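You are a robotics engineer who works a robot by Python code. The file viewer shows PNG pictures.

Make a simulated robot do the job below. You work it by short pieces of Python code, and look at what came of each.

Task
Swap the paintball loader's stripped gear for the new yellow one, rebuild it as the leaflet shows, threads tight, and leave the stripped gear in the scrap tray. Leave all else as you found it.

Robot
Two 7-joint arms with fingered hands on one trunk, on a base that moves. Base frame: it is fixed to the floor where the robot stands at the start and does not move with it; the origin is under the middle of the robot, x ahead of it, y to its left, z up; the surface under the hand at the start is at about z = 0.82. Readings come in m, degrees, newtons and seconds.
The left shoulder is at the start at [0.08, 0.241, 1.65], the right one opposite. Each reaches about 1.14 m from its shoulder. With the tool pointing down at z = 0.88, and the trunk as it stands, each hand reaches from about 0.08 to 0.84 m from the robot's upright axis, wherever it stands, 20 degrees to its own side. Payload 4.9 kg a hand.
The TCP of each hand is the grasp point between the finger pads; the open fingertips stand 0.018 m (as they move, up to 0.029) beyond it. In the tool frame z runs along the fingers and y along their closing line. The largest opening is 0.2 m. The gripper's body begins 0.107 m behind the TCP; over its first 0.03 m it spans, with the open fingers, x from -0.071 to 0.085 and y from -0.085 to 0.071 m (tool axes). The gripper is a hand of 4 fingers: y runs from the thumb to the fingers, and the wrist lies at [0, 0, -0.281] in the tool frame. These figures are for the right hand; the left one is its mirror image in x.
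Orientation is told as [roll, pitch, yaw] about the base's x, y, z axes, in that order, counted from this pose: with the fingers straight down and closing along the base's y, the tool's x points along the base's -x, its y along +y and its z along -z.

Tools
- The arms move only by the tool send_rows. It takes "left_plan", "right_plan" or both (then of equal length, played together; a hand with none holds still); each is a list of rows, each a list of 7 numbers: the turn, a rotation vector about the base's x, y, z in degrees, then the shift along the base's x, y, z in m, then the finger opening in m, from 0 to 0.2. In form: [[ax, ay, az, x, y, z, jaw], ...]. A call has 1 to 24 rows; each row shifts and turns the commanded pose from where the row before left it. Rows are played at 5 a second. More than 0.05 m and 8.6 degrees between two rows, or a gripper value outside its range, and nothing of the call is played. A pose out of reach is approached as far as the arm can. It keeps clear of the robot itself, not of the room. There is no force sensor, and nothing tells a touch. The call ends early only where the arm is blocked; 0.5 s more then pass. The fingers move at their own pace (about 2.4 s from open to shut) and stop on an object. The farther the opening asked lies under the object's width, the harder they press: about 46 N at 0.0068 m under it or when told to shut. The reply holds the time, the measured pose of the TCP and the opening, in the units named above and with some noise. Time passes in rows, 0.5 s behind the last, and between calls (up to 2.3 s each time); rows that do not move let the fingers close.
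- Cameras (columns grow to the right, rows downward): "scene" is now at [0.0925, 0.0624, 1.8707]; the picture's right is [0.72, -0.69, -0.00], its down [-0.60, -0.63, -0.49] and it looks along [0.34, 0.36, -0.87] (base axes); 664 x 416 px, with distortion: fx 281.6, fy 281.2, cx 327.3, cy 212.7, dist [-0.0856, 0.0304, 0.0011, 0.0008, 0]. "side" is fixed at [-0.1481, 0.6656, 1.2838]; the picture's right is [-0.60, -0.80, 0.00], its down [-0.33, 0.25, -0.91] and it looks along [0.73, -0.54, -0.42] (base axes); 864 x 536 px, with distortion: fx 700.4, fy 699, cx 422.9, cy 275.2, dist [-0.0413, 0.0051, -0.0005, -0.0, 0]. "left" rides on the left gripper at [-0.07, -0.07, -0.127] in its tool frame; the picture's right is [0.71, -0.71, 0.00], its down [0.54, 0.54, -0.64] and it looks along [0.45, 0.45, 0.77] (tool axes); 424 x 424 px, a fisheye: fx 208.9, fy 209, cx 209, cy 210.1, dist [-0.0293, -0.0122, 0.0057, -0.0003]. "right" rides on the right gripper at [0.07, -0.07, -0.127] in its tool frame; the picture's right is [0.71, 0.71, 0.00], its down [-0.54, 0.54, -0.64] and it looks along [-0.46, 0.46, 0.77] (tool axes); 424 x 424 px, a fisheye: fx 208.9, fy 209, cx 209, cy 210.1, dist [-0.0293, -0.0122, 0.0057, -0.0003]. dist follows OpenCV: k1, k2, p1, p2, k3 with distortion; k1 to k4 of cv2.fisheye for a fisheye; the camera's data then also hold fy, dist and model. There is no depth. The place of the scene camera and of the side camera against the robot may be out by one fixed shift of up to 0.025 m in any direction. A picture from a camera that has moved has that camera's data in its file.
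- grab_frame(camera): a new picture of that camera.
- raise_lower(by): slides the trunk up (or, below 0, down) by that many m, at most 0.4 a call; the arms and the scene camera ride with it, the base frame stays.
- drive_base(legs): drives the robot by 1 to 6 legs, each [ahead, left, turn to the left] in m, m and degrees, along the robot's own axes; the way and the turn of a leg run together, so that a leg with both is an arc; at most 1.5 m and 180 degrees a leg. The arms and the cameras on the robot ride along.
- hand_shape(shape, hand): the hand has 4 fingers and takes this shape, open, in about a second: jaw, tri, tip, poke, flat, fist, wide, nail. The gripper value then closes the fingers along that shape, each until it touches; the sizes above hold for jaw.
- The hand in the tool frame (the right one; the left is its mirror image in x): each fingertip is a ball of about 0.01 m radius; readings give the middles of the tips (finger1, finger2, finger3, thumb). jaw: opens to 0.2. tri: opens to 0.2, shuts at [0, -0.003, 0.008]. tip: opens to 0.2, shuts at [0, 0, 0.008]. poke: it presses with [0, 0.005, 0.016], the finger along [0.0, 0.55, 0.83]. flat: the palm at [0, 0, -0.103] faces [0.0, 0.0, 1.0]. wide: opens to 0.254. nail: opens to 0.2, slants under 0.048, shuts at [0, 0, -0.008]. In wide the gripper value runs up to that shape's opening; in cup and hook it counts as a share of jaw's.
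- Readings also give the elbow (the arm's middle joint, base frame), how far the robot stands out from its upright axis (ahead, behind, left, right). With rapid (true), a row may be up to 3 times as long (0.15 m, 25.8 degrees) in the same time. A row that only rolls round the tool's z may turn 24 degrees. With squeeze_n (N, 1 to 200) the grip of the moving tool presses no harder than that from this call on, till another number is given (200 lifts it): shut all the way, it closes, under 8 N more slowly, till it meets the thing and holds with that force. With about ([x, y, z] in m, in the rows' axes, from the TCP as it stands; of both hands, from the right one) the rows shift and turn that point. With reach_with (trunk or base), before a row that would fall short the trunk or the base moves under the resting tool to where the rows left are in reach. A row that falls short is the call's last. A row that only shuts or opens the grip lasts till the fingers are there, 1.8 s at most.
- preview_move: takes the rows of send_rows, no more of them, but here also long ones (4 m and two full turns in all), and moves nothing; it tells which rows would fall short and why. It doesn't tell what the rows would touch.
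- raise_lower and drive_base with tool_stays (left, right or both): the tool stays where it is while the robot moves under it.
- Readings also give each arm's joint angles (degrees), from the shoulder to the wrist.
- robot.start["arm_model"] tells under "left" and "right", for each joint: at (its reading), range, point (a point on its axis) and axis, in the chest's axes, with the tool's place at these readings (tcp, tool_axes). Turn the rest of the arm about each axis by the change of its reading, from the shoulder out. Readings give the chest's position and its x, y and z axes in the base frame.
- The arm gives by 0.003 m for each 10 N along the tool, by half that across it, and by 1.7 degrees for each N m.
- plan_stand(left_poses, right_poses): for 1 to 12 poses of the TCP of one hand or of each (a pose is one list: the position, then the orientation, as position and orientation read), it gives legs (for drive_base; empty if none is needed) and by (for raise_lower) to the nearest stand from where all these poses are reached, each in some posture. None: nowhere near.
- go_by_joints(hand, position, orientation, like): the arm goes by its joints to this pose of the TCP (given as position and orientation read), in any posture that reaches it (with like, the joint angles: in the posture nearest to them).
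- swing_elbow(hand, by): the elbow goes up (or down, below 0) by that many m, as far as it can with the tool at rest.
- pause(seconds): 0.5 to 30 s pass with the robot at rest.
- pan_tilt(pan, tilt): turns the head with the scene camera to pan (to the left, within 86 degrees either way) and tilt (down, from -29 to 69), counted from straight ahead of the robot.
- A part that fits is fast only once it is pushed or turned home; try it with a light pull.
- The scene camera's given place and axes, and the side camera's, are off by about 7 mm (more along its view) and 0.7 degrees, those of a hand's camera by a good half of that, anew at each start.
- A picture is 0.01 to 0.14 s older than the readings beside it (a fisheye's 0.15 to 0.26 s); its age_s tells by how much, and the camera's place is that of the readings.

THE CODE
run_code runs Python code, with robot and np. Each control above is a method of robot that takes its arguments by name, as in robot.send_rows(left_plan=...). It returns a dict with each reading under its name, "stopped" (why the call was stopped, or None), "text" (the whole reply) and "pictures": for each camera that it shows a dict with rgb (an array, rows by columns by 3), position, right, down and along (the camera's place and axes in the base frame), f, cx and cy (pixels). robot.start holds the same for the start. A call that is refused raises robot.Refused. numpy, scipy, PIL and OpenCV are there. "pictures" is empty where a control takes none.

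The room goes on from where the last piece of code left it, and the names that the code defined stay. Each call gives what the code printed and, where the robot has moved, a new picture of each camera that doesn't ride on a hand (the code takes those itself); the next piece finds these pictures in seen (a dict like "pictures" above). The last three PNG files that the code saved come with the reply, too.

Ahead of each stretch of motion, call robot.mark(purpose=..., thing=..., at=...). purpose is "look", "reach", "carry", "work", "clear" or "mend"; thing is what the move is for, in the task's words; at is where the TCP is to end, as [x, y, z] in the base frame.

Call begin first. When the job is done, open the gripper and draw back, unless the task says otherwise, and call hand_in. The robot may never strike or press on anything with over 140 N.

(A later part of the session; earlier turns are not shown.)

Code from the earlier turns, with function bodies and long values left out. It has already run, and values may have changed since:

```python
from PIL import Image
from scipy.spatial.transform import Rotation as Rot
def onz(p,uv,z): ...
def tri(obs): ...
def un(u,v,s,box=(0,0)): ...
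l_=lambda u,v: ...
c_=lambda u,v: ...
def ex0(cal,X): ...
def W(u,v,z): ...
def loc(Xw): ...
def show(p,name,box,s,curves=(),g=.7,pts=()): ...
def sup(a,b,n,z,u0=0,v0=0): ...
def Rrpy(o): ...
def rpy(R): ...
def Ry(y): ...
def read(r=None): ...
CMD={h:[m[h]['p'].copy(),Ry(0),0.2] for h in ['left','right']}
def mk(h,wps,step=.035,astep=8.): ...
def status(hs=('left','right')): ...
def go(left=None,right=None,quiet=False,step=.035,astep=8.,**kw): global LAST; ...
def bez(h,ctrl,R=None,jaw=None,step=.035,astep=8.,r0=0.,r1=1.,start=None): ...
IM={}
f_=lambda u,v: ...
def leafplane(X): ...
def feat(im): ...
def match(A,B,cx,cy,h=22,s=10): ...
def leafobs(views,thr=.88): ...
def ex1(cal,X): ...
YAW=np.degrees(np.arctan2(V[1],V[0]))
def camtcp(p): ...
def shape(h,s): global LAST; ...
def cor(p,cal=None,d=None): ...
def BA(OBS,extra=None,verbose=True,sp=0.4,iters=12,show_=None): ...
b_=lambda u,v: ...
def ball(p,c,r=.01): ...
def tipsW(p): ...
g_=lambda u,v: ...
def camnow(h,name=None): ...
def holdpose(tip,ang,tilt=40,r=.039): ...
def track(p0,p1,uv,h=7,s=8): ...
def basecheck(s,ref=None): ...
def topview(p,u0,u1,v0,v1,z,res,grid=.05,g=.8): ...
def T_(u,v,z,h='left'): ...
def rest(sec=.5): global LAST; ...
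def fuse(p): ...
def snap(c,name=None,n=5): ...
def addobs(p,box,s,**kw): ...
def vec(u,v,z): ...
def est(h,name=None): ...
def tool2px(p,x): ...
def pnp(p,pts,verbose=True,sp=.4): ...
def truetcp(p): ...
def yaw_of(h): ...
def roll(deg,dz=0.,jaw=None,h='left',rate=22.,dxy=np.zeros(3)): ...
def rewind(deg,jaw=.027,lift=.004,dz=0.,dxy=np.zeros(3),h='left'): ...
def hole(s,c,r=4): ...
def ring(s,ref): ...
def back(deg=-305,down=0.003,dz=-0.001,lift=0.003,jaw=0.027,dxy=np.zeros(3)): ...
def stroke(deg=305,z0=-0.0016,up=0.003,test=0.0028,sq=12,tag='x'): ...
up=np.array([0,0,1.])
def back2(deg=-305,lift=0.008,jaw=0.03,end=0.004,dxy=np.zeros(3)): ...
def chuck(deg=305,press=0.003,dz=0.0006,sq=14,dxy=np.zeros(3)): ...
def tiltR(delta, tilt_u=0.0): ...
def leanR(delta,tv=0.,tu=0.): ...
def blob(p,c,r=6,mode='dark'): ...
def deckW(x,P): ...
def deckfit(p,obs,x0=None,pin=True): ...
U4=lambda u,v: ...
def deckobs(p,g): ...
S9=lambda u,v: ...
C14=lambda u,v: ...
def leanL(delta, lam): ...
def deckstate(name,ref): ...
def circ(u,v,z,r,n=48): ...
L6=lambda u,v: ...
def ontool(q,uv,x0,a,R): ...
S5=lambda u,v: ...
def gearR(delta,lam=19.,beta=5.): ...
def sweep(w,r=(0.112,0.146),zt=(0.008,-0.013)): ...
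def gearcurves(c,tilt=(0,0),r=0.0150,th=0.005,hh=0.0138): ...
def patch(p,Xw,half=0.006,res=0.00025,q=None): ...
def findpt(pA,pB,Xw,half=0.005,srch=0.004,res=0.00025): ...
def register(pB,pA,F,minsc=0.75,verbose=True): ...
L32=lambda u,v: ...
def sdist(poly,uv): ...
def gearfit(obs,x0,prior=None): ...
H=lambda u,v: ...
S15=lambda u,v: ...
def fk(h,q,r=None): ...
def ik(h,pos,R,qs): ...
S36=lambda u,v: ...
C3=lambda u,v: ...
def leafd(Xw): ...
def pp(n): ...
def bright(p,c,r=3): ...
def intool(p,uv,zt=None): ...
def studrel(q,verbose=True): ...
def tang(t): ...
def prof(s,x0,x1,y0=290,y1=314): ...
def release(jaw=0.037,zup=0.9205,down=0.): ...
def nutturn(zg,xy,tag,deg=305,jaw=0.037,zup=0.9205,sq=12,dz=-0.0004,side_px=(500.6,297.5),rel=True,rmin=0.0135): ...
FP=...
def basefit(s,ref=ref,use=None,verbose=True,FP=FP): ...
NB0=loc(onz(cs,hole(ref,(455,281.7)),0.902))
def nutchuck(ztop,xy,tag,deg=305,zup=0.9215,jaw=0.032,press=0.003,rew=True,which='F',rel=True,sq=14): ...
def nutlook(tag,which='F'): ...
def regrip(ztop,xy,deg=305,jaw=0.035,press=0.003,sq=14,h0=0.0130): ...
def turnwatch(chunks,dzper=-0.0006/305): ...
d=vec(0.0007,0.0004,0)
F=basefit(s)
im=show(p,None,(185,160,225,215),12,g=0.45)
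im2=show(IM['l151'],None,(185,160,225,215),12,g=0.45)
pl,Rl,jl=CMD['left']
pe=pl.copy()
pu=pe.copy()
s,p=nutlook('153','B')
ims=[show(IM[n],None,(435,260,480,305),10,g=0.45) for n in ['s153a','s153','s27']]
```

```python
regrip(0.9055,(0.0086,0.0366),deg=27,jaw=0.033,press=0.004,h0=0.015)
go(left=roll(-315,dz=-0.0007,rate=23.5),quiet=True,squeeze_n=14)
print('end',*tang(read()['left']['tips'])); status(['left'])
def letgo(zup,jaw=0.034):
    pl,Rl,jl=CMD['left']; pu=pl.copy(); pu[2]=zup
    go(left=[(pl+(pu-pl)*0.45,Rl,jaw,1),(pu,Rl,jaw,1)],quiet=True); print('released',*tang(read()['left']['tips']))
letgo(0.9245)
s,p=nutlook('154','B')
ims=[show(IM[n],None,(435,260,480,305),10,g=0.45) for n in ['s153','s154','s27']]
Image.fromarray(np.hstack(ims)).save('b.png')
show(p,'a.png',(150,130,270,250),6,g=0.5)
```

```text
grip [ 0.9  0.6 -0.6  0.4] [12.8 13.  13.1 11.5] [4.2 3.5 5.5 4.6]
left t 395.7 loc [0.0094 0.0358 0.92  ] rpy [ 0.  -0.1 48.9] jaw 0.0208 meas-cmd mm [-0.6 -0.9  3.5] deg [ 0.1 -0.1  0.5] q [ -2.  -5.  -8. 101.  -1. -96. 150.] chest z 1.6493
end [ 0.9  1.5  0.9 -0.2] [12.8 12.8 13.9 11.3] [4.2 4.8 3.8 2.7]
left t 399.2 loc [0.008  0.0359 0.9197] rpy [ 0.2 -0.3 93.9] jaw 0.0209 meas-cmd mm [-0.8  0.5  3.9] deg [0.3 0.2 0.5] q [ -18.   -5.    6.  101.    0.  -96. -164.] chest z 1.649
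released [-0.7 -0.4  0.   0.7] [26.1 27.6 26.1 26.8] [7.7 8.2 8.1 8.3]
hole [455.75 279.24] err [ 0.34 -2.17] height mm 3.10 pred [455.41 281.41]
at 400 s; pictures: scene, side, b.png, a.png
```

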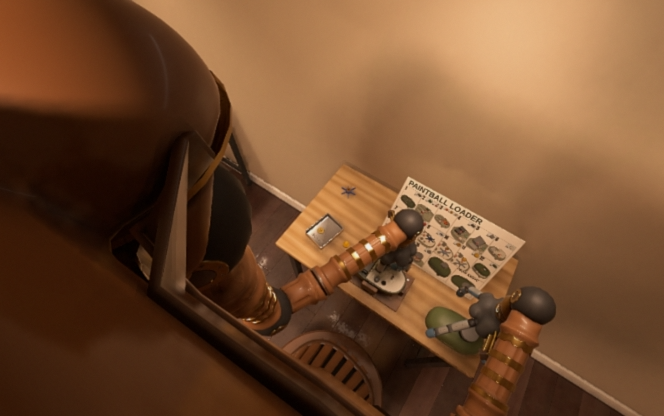

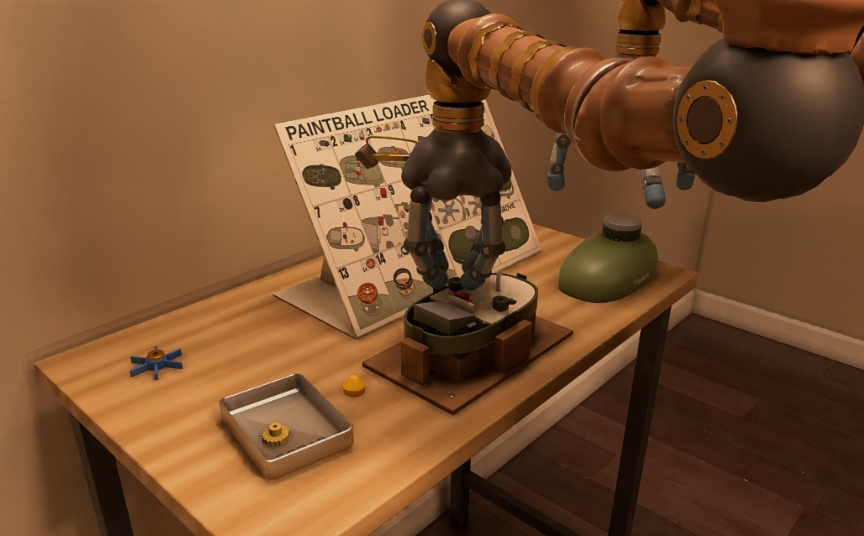

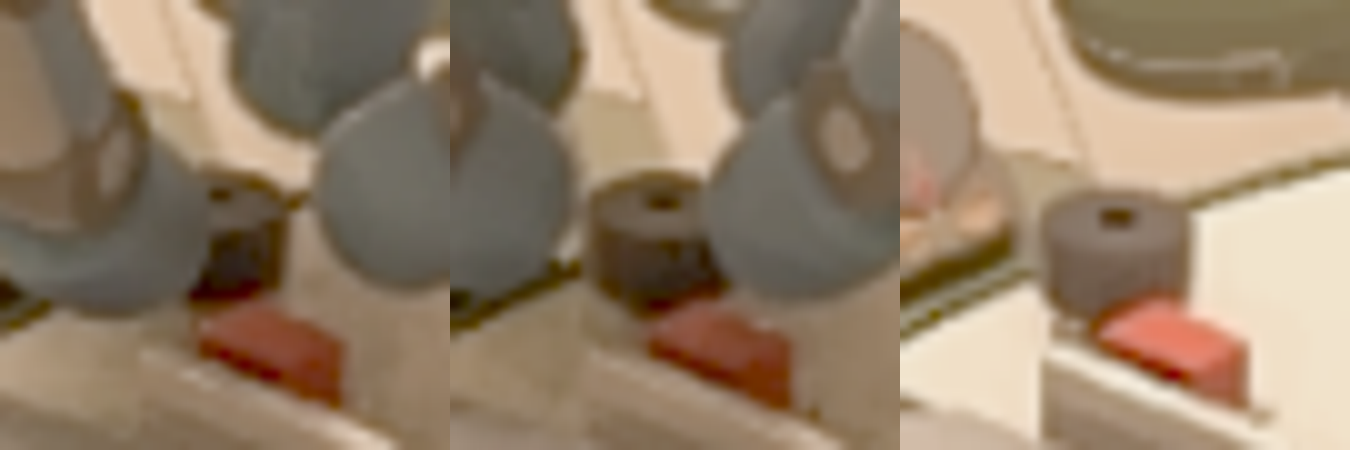

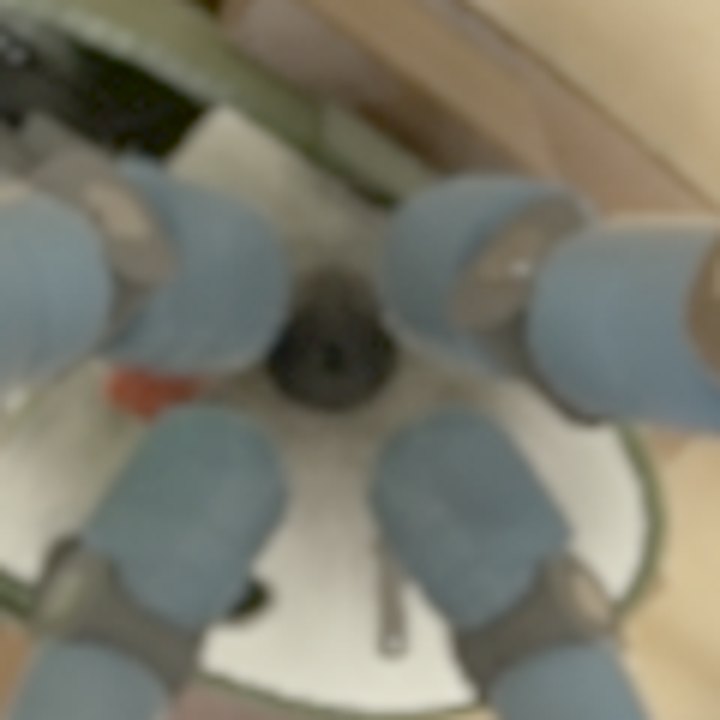

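```python
def backstroke(ztop,tag,zup):
    regrip(ztop,(0.0086,0.0366),deg=315,jaw=0.034,press=0.0035,h0=0.015)
    go(left=roll(-315,dz=-0.0007,rate=23.5),quiet=True,squeeze_n=14)
    print('end',*tang(read()['left']['tips'])); status(['left'])
    letgo(zup); return nutlook(tag,'B')
s,p=backstroke(0.9050,'155',0.9240)
ims=[show(IM[n],None,(435,260,480,305),10,g=0.45) for n in ['s154','s155','s27']]
Image.fromarray(np.hstack(ims)).save('b.png')
```

```text
grip [-0.2 -0.2 -0.7 -0.5] [10.9 11.9 13.7 13.1] [6.6 6.8 7.3 6.2]
left t 405.1 loc [0.008  0.0372 0.9213] rpy [ 0.4  0.  48.8] jaw 0.0095 meas-cmd mm [0.5 0.7 4.8] deg [0.3 0.3 0.4] q [ -0.  -5. -10. 101.  -1. -96. 149.] chest z 1.6502
end [ 1.2  1.4  0.3 -0.4] [11.4 11.4 11.9 10.9] [6.9 7.2 6.7 5.8]
left t 408.6 loc [0.0072 0.0373 0.921 ] rpy [ 0.2  0.2 94. ] jaw 0.0095 meas-cmd mm [0.4 1.5 5.2] deg [-0.2  0.2  0.6] q [ -16.   -5.    4.  101.    1.  -96. -164.] chest z 1.6502
released [-0.3 -0.5  0.   0. ] [25.2 27.2 26.  26.4] [8.2 8.4 8.1 8.3]
hole [455.74 279.9 ] err [ 0.4  -1.52] height mm 2.16 pred [455.34 281.42]
at 410 s; pictures: scene, side, b.png
```

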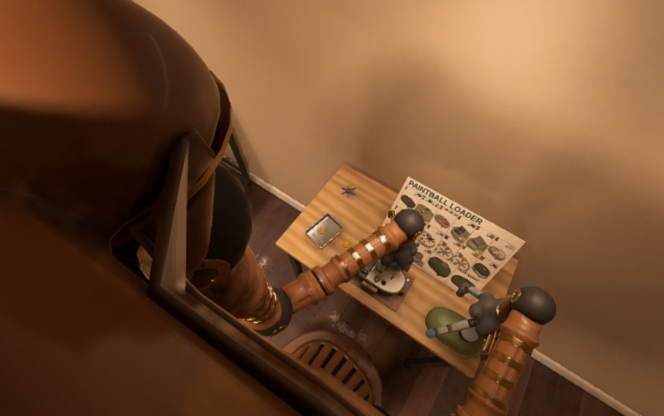

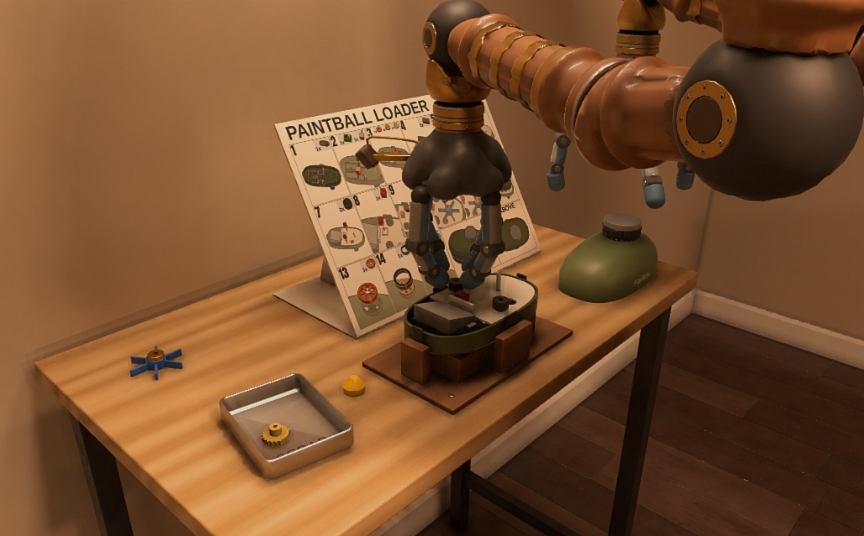

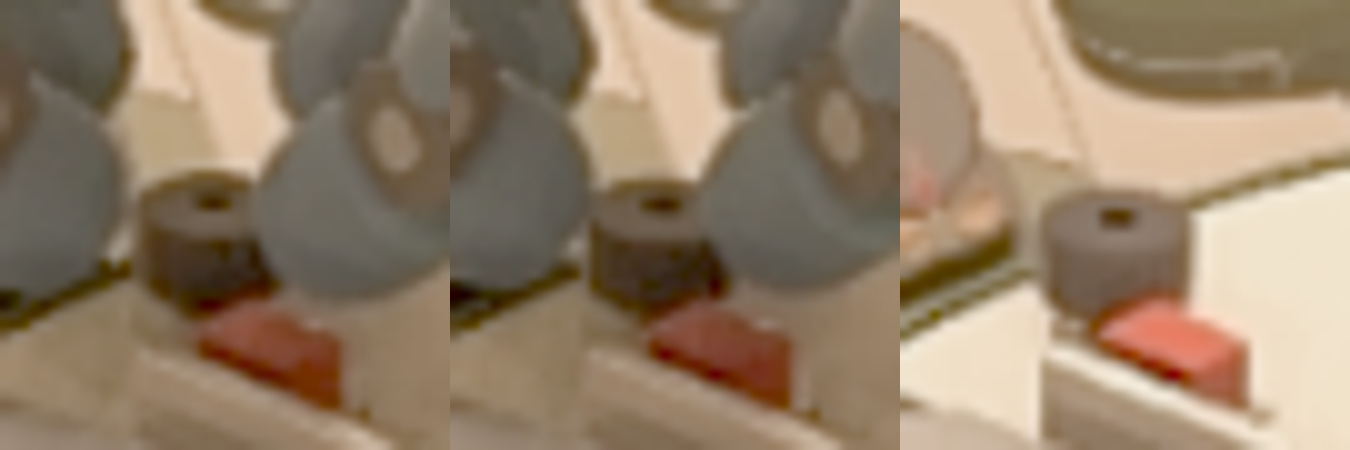

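```python
s,p=backstroke(0.9037,'156',0.9232)
s,p=backstroke(0.9030,'157',0.9226)
ims=[show(IM[n],None,(435,260,480,305),10,g=0.45) for n in ['s156','s157','s27']]
Image.fromarray(np.hstack(ims)).save('b.png')
```

```text
grip [-0.2 -0.1 -0.7 -0.2] [14.  16.8 15.7 12.2] [5.1 6.4 5.9 6.3]
left t 414.4 loc [0.0076 0.0379 0.9175] rpy [ 0.   0.2 49. ] jaw 0.0159 meas-cmd mm [1.1 1.2 2.3] deg [-0.2  0.1  0.6] q [  1.  -5. -11. 101.  -1. -96. 149.] chest z 1.6498
end [-0.2  0.6  0.3  0.2] [11.6 11.9 12.4  9.4] [5.4 5.7 6.  6. ]
left t 417.9 loc [0.0069 0.0353 0.9187] rpy [ 0.1  0.  93.8] jaw 0.0134 meas-cmd mm [-1.6  1.4  4.2] deg [-0.   0.1  0.4] q [ -15.   -5.    3.  101.    0.  -96. -164.] chest z 1.6493
released [-0.2 -0.1  0.2  0. ] [24.8 25.4 25.9 27.1] [7.8 8.  7.9 8.1]
hole [455.34 280.67] err [ 0.35 -0.91] height mm 1.30 pred [454.99 281.59]
grip [-1.4 -0.4  0.3 -0.2] [12.  12.8 12.4  9.4] [7.2 7.5 7.9 6.4]
left t 423.5 loc [0.0081 0.0372 0.9213] rpy [-0.2  0.  48.8] jaw 0.0071 meas-cmd mm [0.5 0.6 6.8] deg [-0.1 -0.2  0.4] q [  1.  -5. -12. 101.  -1. -96. 149.] chest z 1.6476
end [ 0.5  0.5  0.6 -0.5] [12.3 12.6 12.3  9.3] [6.2 7.1 6.6 5.9]
left t 427.0 loc [0.0078 0.038  0.9195] rpy [ 0.1 -0.1 93.7] jaw 0.0071 meas-cmd mm [1.2 1.  5.7] deg [0.1 0.1 0.3] q [ -15.   -5.    3.  101.    0.  -96. -164.] chest z 1.6474
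released [ 0.4 -0.6 -0.3  0. ] [25.9 26.9 25.8 25.8] [7.9 6.7 8.6 8.3]
hole [455.38 281.4 ] err [ 0.38 -0.19] height mm 0.27 pred [455.   281.59]
at 428 s; pictures: scene, side, b.png
```

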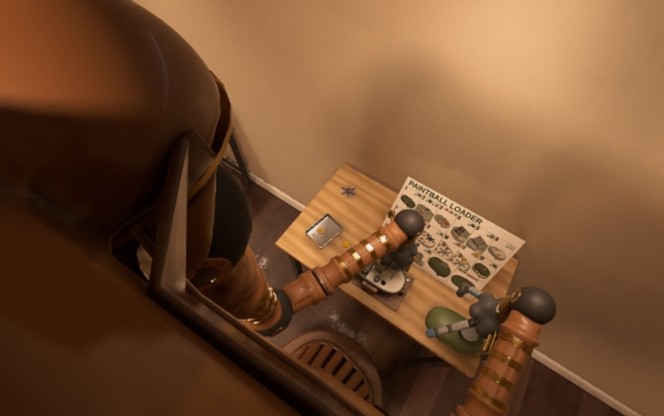

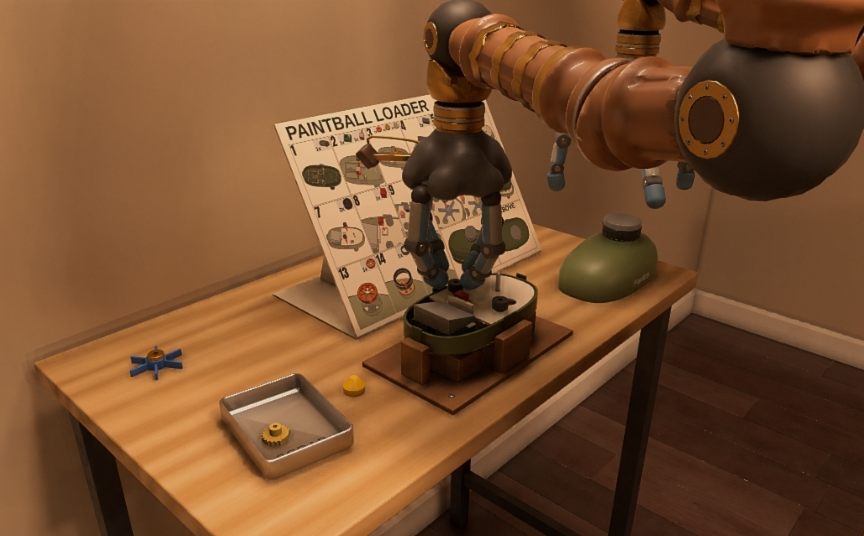

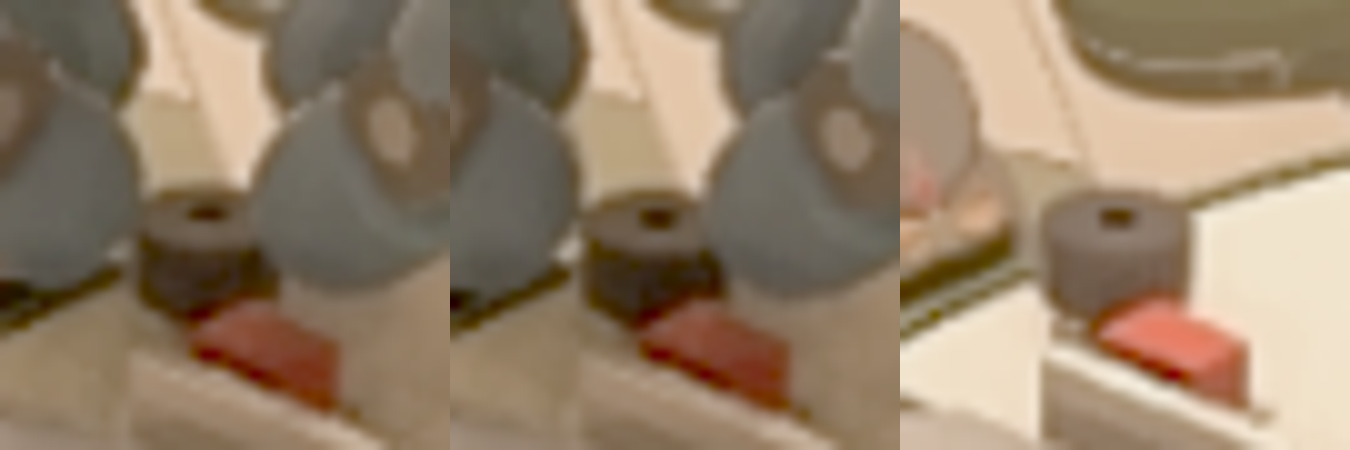

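```python
regrip(0.9018,(0.0086,0.0366),deg=280,jaw=0.034,press=0.003,h0=0.015)
print(turnwatch([141,70]))
print(rpy(CMD['left'][1])-[0,0,YAW], read()['left']['q'])
s=snap('side','s158',n=8); basefit(s); basefit(IM['s157'])
```

```text
grip [-0.7  0.6 -0.1 -0.3] [10.9 13.2 14.  10.6] [7.2 7.8 6.9 7. ]
left t 432.3 loc [0.0081 0.0363 0.9206] rpy [ 0.2 -0.2 13.9] jaw 0.0079 meas-cmd mm [-0.4  0.4  6.8] deg [ 0.2 -0.1  0.5] q [ -7.  -5.  -4. 101.  -1. -96. 115.] chest z 1.6498
141 tab px [0.03 0.16] tips [-0.7 -0.7 -1.6 -0.4] [10.9 11.2 12.8 10.6] [7.2 7.7 6.9 6.1] lag 0.66 [0.0102 0.036  0.919 ]
211 tab px [-0.11  0.06] tips [-0.7 -0.7 -1.6 -0.4] [10.9 11.2 12.8 10.6] [7.2 7.7 6.9 6.1] lag 0.86 [0.0083 0.0354 0.9202]
(211, False)
[  0.   0. 152.] [-16.4  -5.2   4.7 101.    0.7 -96.  -94.8]
base d [-0.8  0.6] 0.98 {'rampFL': [-1.4, 0.3], 'rampBL': [0.1, -0.1], 'tabL': [0.5, 0.1], 'tabL2': [-0.0, -0.2], 'deckBL': [-0.1, 0.0]}
base d [-1.   0.6] 0.98 {'rampFL': [-2.4, 0.3], 'rampBL': [-0.0, -0.2], 'shaftbase': [0.3, -0.3], 'tabL': [0.3, 0.1], 'tabL2': [0.1, -0.0], 'deckBL': [-0.2, 0.1]}
at 435 s; pictures: scene, side
```

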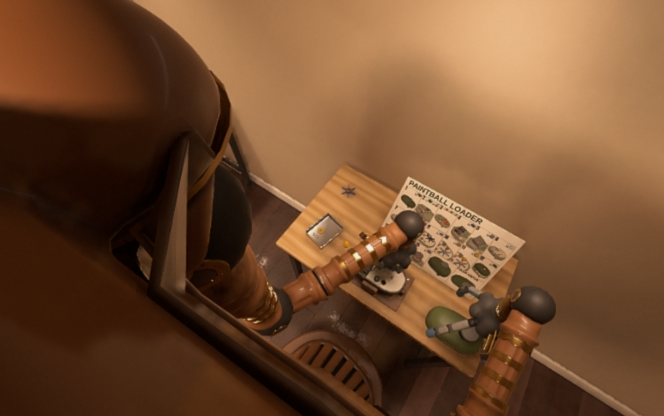

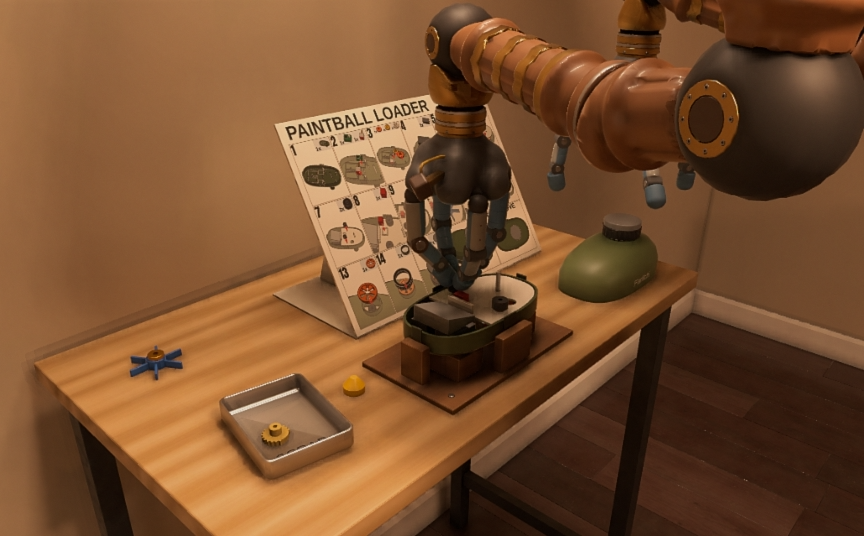

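```python
print(turnwatch([69]))
robot.mark(purpose='clear',thing='back thumb nut',at=list(map(float,W(0.009,0.036,0.955))))
pl,Rl,jl=CMD['left']; pu=W(0.009,0.030,0.955)
go(left=[(pl+up*0.008,Rl,0.02,1),(pl+up*0.022,Ry(YAW+91),0.05,1),(pu,Ry(YAW+99),0.08,1)])
s,p=nutlook('159','B'); s,p=nutlook('159','F')
ims=[show(IM[n],None,(435,260,520,320),7,g=0.45) for n in ['s159','s27']]
Image.fromarray(np.hstack(ims)).save('b.png')
for n in ['l76','l77','l78','l79','l80']:
    q=IM[n]; print(n,q['rd']['tips'].round(4).tolist(),'jaw %.4f'%q['rd']['jaw'],'lag',Rot.from_matrix(camtcp(q)[1]@q['cmd'][1].T).as_rotvec(degrees=True).round(2))
ims=[show(IM[n],None,(140,130,280,270),3.5,g=0.5) for n in ['l76','l77','l79','l80']]
Image.fromarray(np.hstack(ims)).save('a.png')
```

```text
69 tab px [-0.06  0.06] tips [-6.6 -5.8 -2.5 -0.4] [12.7 12.3 13.4 10.6] [7.4 7.3 7.2 6.1] lag 1.26 [0.0076 0.0356 0.9195]
(69, True)
left t 437.4 loc [0.0096 0.0299 0.9576] rpy [ -0.1  -0.1 109.8] jaw 0.0500 meas-cmd mm [ 0.  -0.6  2.6] deg [ 0.1 -0.1  0.4] q [ -19.   -6.    6.  107.    0. -101. -148.] chest z 1.6496
hole [456.24 281.41] err [ 0.48 -0.04] height mm 0.05 pred [455.76 281.45]
hole [500.07 296.44] err [-0.06 -2.52] height mm 3.45 pred [500.13 298.95]
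l76 [[-0.1349, -0.0004, -0.0045], [0.0004, 0.0173, -0.0086], [0.1349, 0.0003, -0.0033], [-0.0005, -0.0174, -0.0093]] jaw 0.0165 lag [ 0.07 -0.23  0.17]
l77 [[-0.1243, 0.0003, 0.0022], [-0.0042, 0.0171, -0.0085], [0.1247, -0.0006, 0.002], [-0.0008, -0.0161, -0.0077]] jaw 0.0156 lag [ 0.21 -0.19 -0.24]
l78 [[-0.1417, -0.0002, -0.0104], [-0.0001, 0.0245, -0.0074], [0.1455, -0.0014, -0.0131], [0.0002, -0.0252, -0.0079]] jaw 0.0319 lag [ 0.03  0.09 -0.01]
l79 [[-0.127, 0.0, 0.0012], [0.0029, 0.0171, -0.0092], [0.1279, -0.0005, -0.0015], [0.0001, -0.0161, -0.0087]] jaw 0.0155 lag [-0.05  0.03 -0.15]
l80 [[-0.1286, -0.0011, 0.0005], [0.0023, 0.015, -0.0091], [0.1109, 0.0273, 0.0054], [-0.0006, -0.0173, -0.0075]] jaw 0.0138 lag [ 0.69  0.25 -4.21]
at 438 s; pictures: scene, side, b.png, a.png
```

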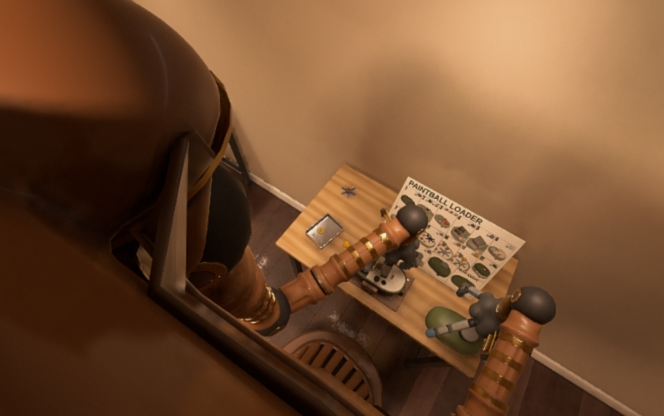

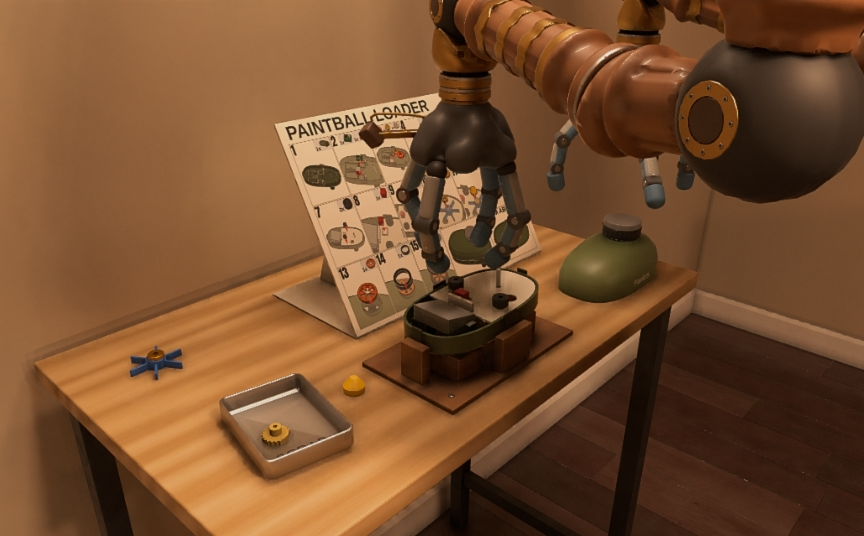

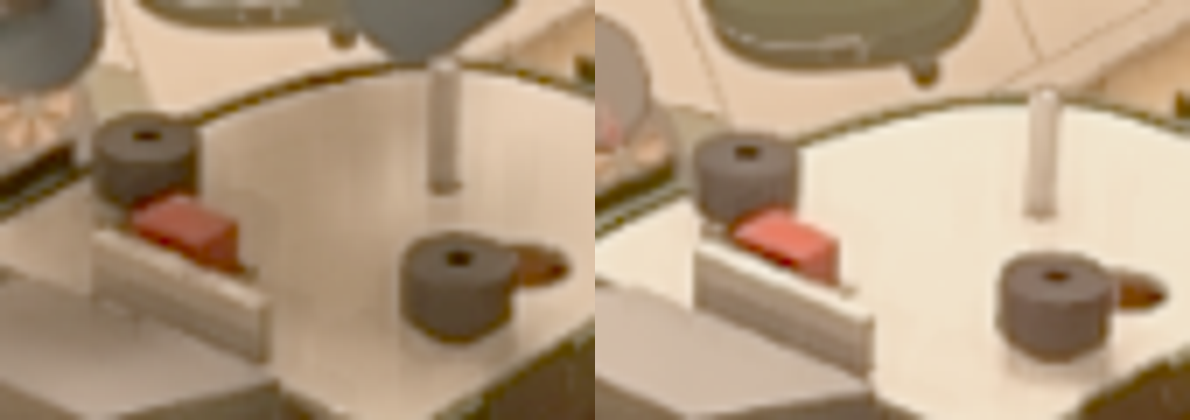

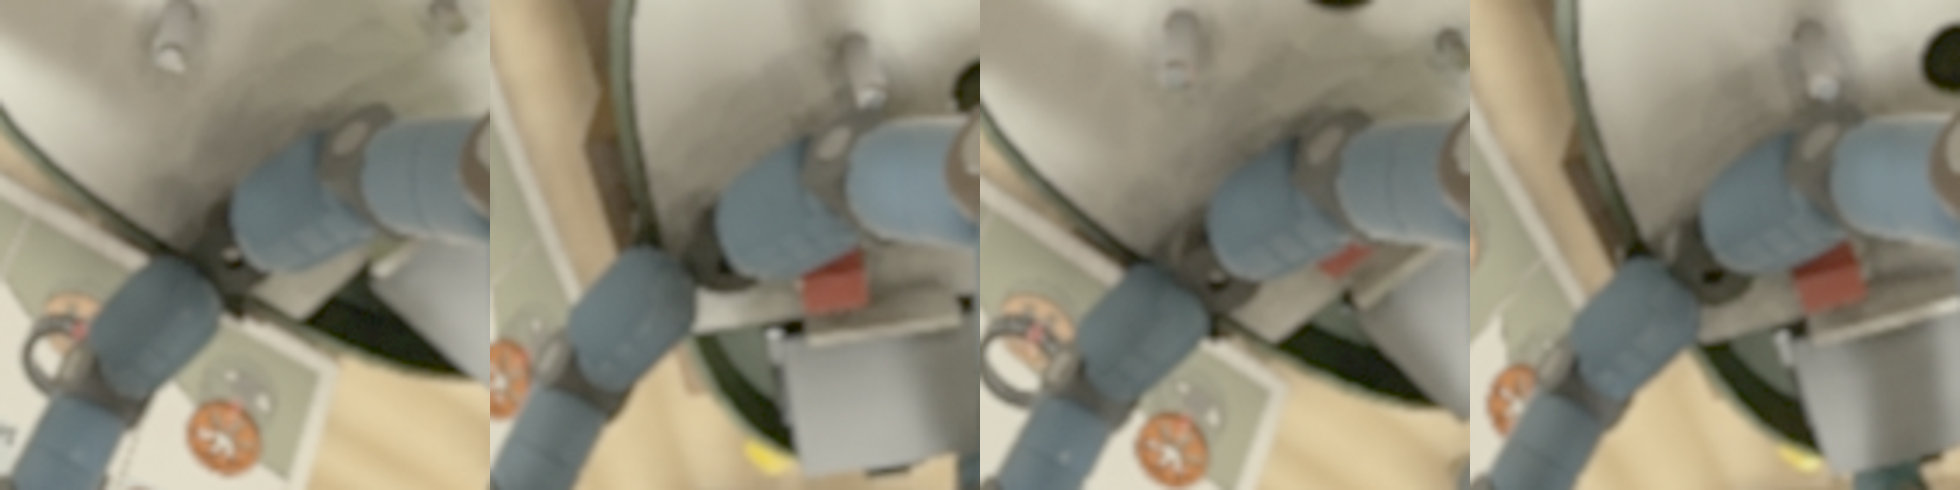

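```python
s=snap('side','s160',n=8); p=snap('left','l160',n=6); r=snap('right','r160',n=6); c=snap('scene','c160',n=4)
a=show(s,None,(395,255,560,385),5,g=0.5); b=show(IM['s148'],None,(395,255,560,385),5,g=0.5)
Image.fromarray(np.hstack([a,b])).save('a.png')
show(p,'b.png',(60,80,360,330),3.5,g=0.55)
show(r,'c.png',(0,0,424,424),2.2,g=0.6)
status(['left']); print(read()['left']['tips'])
```

```text
left t 437.4 loc [0.0096 0.0299 0.9576] rpy [ -0.1  -0.1 109.8] jaw 0.0500 meas-cmd mm [ 0.  -0.6  2.6] deg [ 0.1 -0.1  0.4] q [ -19.   -6.    6.  107.    0. -101. -148.] chest z 1.6496
[[-0.0357  0.001   0.0076]
 [-0.0004  0.0342  0.0078]
 [ 0.0355  0.      0.008 ]
 [ 0.0002 -0.0361  0.0083]]
at 438 s; pictures: a.png, b.png, c.png
```

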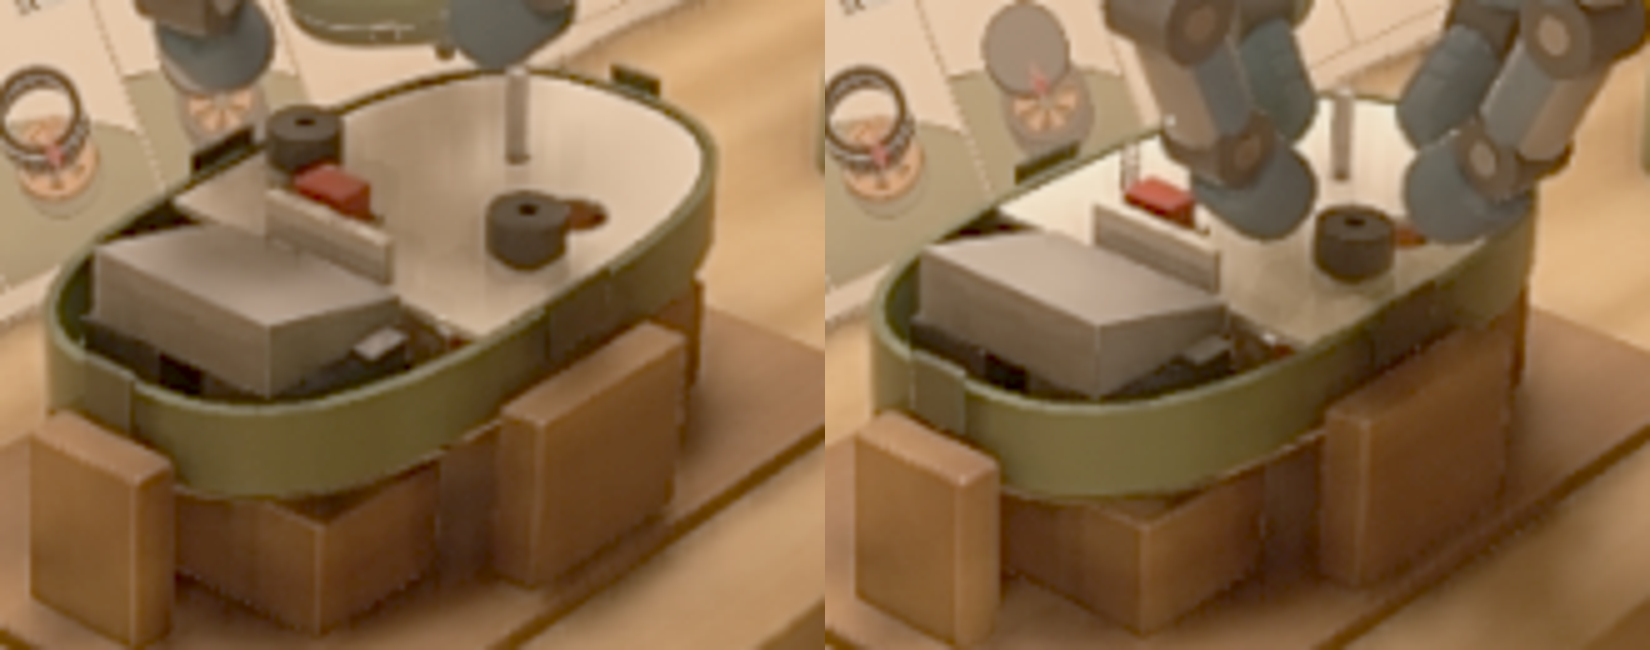

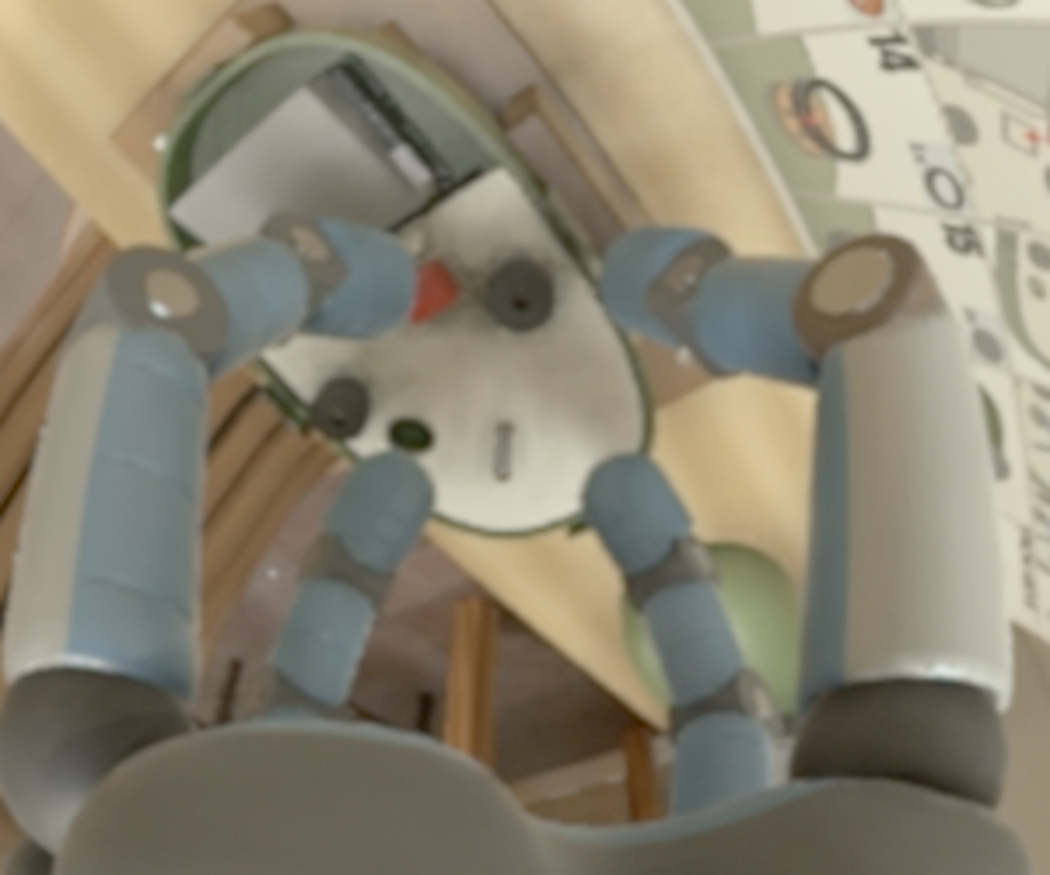

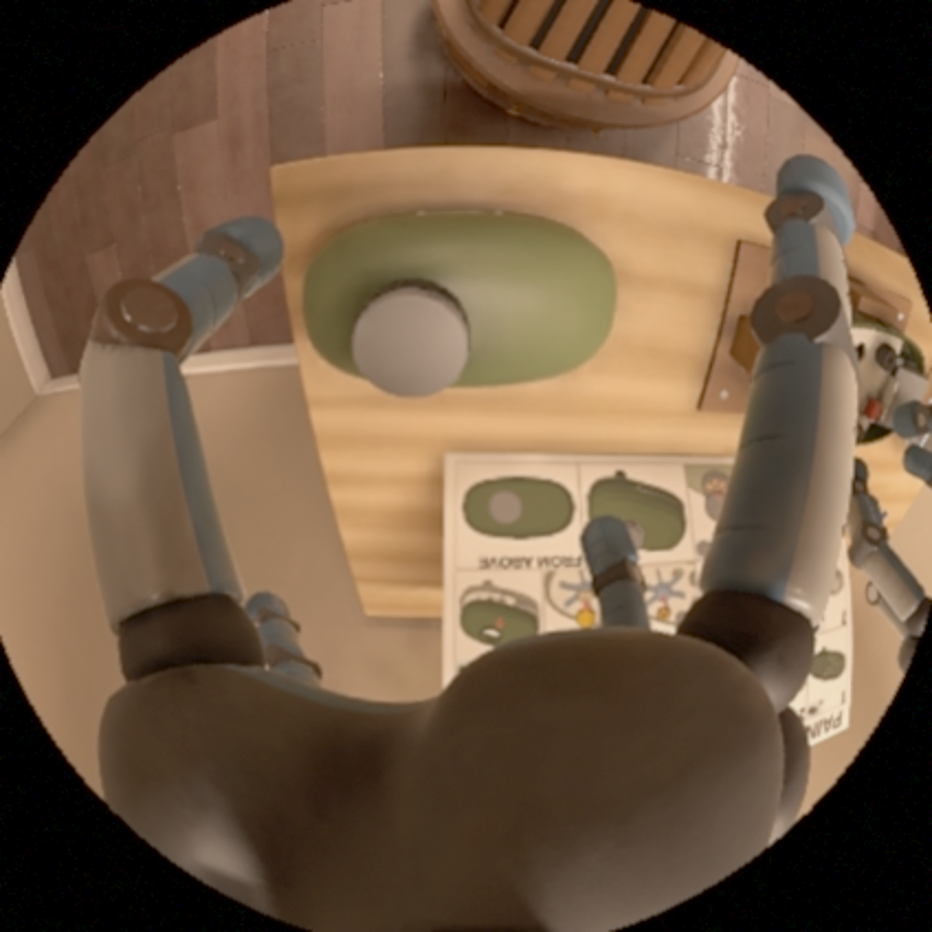

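```python
s=IM['s160']; p=IM['l160']
hb=hole(s,(456,278.9)); hf=hole(s,(500.1,296.4)); lb=blob(p,un(520,302,3.5,(60,80)),3); lf=blob(p,un(338,417,3.5,(60,80)),3)
for a_,b_ in ((hb,lb),(hf,lf)):
    X_,e=tri([(cor(s),a_),(cor(p),b_)]); print(a_.round(2),loc(X_),e, 'side at z .9055',loc(onz(cor(s),a_,0.9055)),'hand',loc(onz(cor(p),b_,0.9055)))
ref=IM['s148']; cs=cor(ref); obs=[]
FP2=dict(FP); FP2.update(tabR=((521,277),0.8925),nutF=((500,299),0.902))
for k,(uv,z) in FP2.items():
    d,sc=track(ref if k not in('tabR','shafttop') else IM['s157'],s,uv,h=4,s=8); print(k,d and np.round(d,1).tolist(),sc)
```

```text
[455.74 278.71] [0.0084 0.0355 0.9067] [0.0001, 0.0001] side at z .9055 [0.0105 0.0372 0.9055] hand [0.0088 0.0352 0.9055]
[500.07 296.43] [ 0.0076 -0.0369  0.9065] [0.0004, 0.0004] side at z .9055 [ 0.0086 -0.0357  0.9055] hand [ 0.0084 -0.0379  0.9055]
rampFL [-1.1, 0.0] 0.99
rampBL [-1.0, -0.2] 0.86
shaftbase [-0.0, -3.4] 0.95
shafttop [6.9, -4.8] 0.48
tabL [-1.3, 0.3] 0.97
tabL2 [0.0, 0.9] 0.97
deckBL [0.1, -1.5] 0.96
ribB [-0.4, 1.7] 0.82
tabB [0.3, -2.1] 0.88
rampBR [-0.7, -1.5] 0.95
tabR [1.0, -5.2] 0.98
nutF [-0.3, -2.9] 0.92
at 438 s; pictures: none, as the robot has not moved
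```

```python
q=IM['l148']
for c in [(382,146),(439,190),(378,259),(322,208)]: print(loc(onz(cor(q),np.array(un(*c,5,(150,90))),0.899)))
for c in [(340,118),(195,285)]: print('rib',loc(onz(cor(q),np.array(un(*c,5,(150,90))),0.900)))
ims=[show(IM[n],None,(150,140,260,250),6,g=0.5) for n in ['l88','l152']]
Image.fromarray(np.hstack(ims)).save('a.png')
print([k for k in IM if k[1:3] in('88','89','90')])
ims=[show(IM[n],None,(425,255,495,315),7,g=0.5) for n in ['s88','s153a']+[k for k in ('s89','s90') if k in IM]]
Image.fromarray(np.hstack(ims)).save('b.png')
```

```text
[-0.0139  0.0213  0.899 ]
[-0.0018  0.0215  0.899 ]
[-0.0013  0.0055  0.899 ]
[-0.0144  0.0067  0.899 ]
rib [-0.0223  0.0209  0.9   ]
rib [-0.0227 -0.0171  0.9   ]
['s88', 'l88', 's89', 's90']
at 438 s; pictures: a.png, b.png
```

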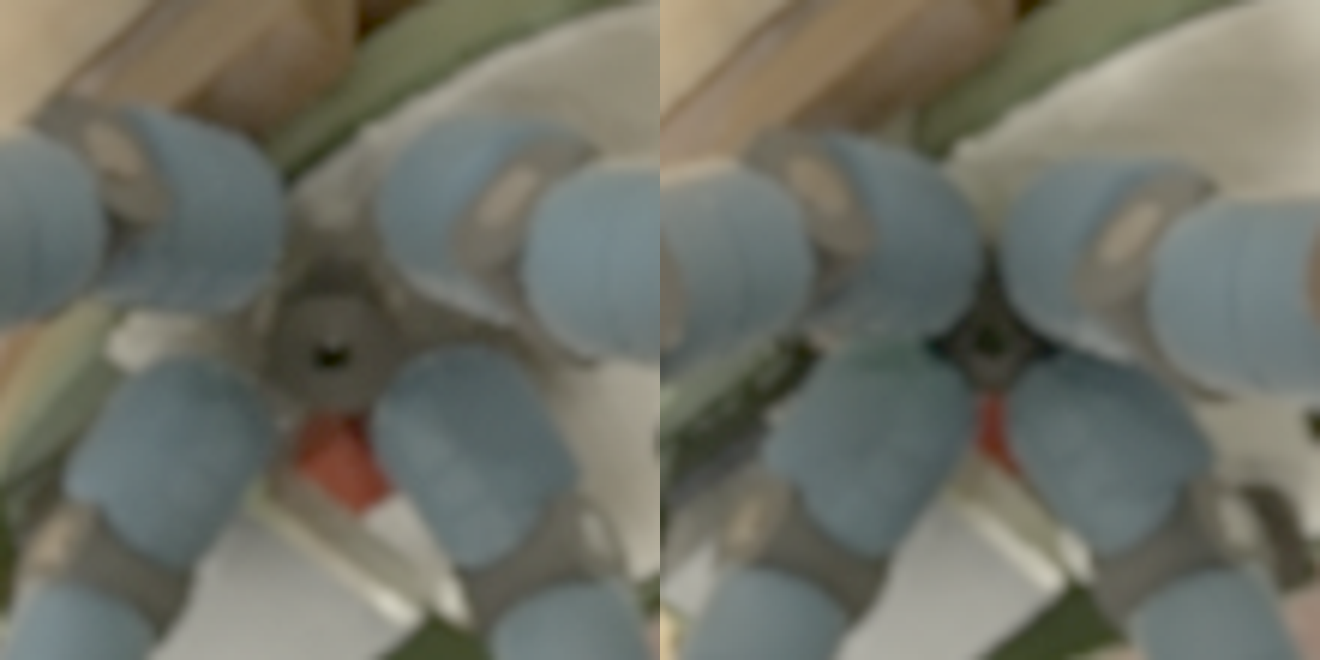

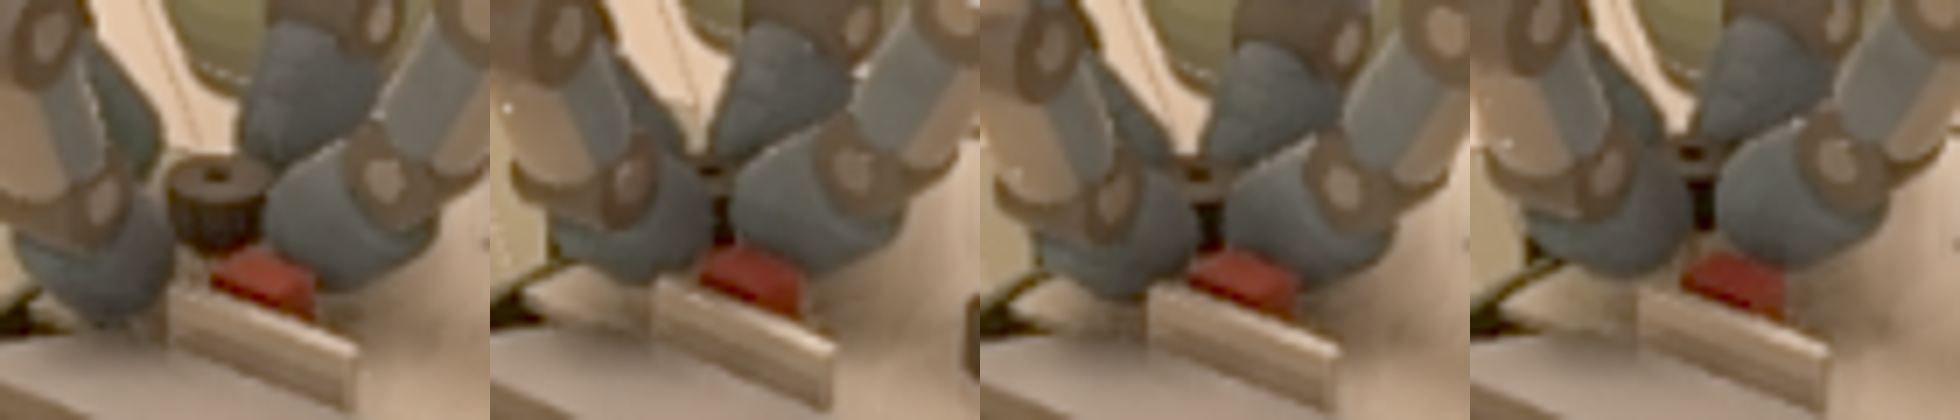

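```python
robot.mark(purpose='mend',thing='loader base',at=list(map(float,W(0.0068,0.0365,0.910))))
pl,Rl,jl=CMD['left']; pg=W(0.0082,0.0362,0.9135)
w=[(W(0.0085,0.034,0.945),Ry(YAW+99),0.034,1),(W(0.0082,0.0362,0.932),Ry(YAW+98),0.029,1),(W(0.0082,0.0362,0.921),Ry(YAW+98),0.029,1),(pg,Ry(YAW+99),0.029,1)]
go(left=w,squeeze_n=16); print(*tang(read()['left']['tips']))
go(left=[(pg,Ry(YAW+104),0.020,1),(pg,None,0.008,1),(pg,None,0.008,1)],squeeze_n=16); print(*tang(read()['left']['tips']))
s=snap('side','s161a',n=6)
go(left=[(pg+vec(-0.0025,0.0003,0.0),None,0.008,1),(pg+vec(-0.0028,0.0005,-0.002),None,0.008,1),(pg+vec(-0.002,0.0005,-0.0045),None,0.008,1)],squeeze_n=16); print(*tang(read()['left']['tips']))
s=snap('side','s161',n=8); p=snap('left','l161',n=6)
for n in ['s161a','s161']: print(n,'tabR',track(IM['s157'],IM[n],(521,277),h=4,s=8),'nutF',track(IM['s157'],IM[n],(500,299),h=4,s=8),'tabL',track(IM['s157'],IM[n],(424,332),h=4,s=8))
a=show(s,None,(395,255,560,385),5,g=0.5); b=show(IM['s157'],None,(395,255,560,385),5,g=0.5)
Image.fromarray(np.hstack([a,b])).save('a.png')
show(p,'b.png',(150,140,260,250),6,g=0.5)
```

```text
left t 438.9 loc [0.0079 0.0356 0.916 ] rpy [  0.1   0.1 109.9] jaw 0.0297 meas-cmd mm [-0.6  0.2  2.5] deg [-0.1  0.1  0.5] q [ -19.   -5.    7.  101.    1.  -95. -148.] chest z 1.6488
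[0.3 0.5 0.1 0.2] [24.3 23.8 23.4 23.4] [6.8 6.3 7.3 8.4]
left t 441.0 loc [0.0082 0.0368 0.9189] rpy [  0.2   0.1 115. ] jaw 0.0158 meas-cmd mm [0.6 0.1 5.4] deg [-0.2  0.1  0.6] q [ -18.   -5.    6.  101.    1.  -96. -143.] chest z 1.6475
[0.3 0.7 0.4 0.2] [13.4 13.1 11.5 12.4] [5.9 5.5 6.5 4.5]
left t 442.1 loc [0.0071 0.0359 0.918 ] rpy [  0.3   0.4 114.9] jaw 0.0169 meas-cmd mm [-0.7 -1.1  9. ] deg [-0.5  0.1  0.5] q [ -18.   -5.    7.  101.    1.  -96. -143.] chest z 1.6503
[-0.6 -0.5  0.7 -0.6] [13.  12.9 13.4 10. ] [4.1 5.1 4.1 3.5]
s161a tabR ([0.23000000417232513, -0.05000000074505806], 0.99) nutF ([0.2199999988079071, -0.1899999976158142], 0.98) tabL ([0.5299999713897705, 0.009999999776482582], 0.97)
s161 tabR ([-0.2800000011920929, 0.0], 0.99) nutF ([0.05999999865889549, -0.07999999821186066], 0.98) tabL ([0.5799999833106995, 0.18000000715255737], 0.98)
at 442 s; pictures: scene, side, a.png, b.png
```

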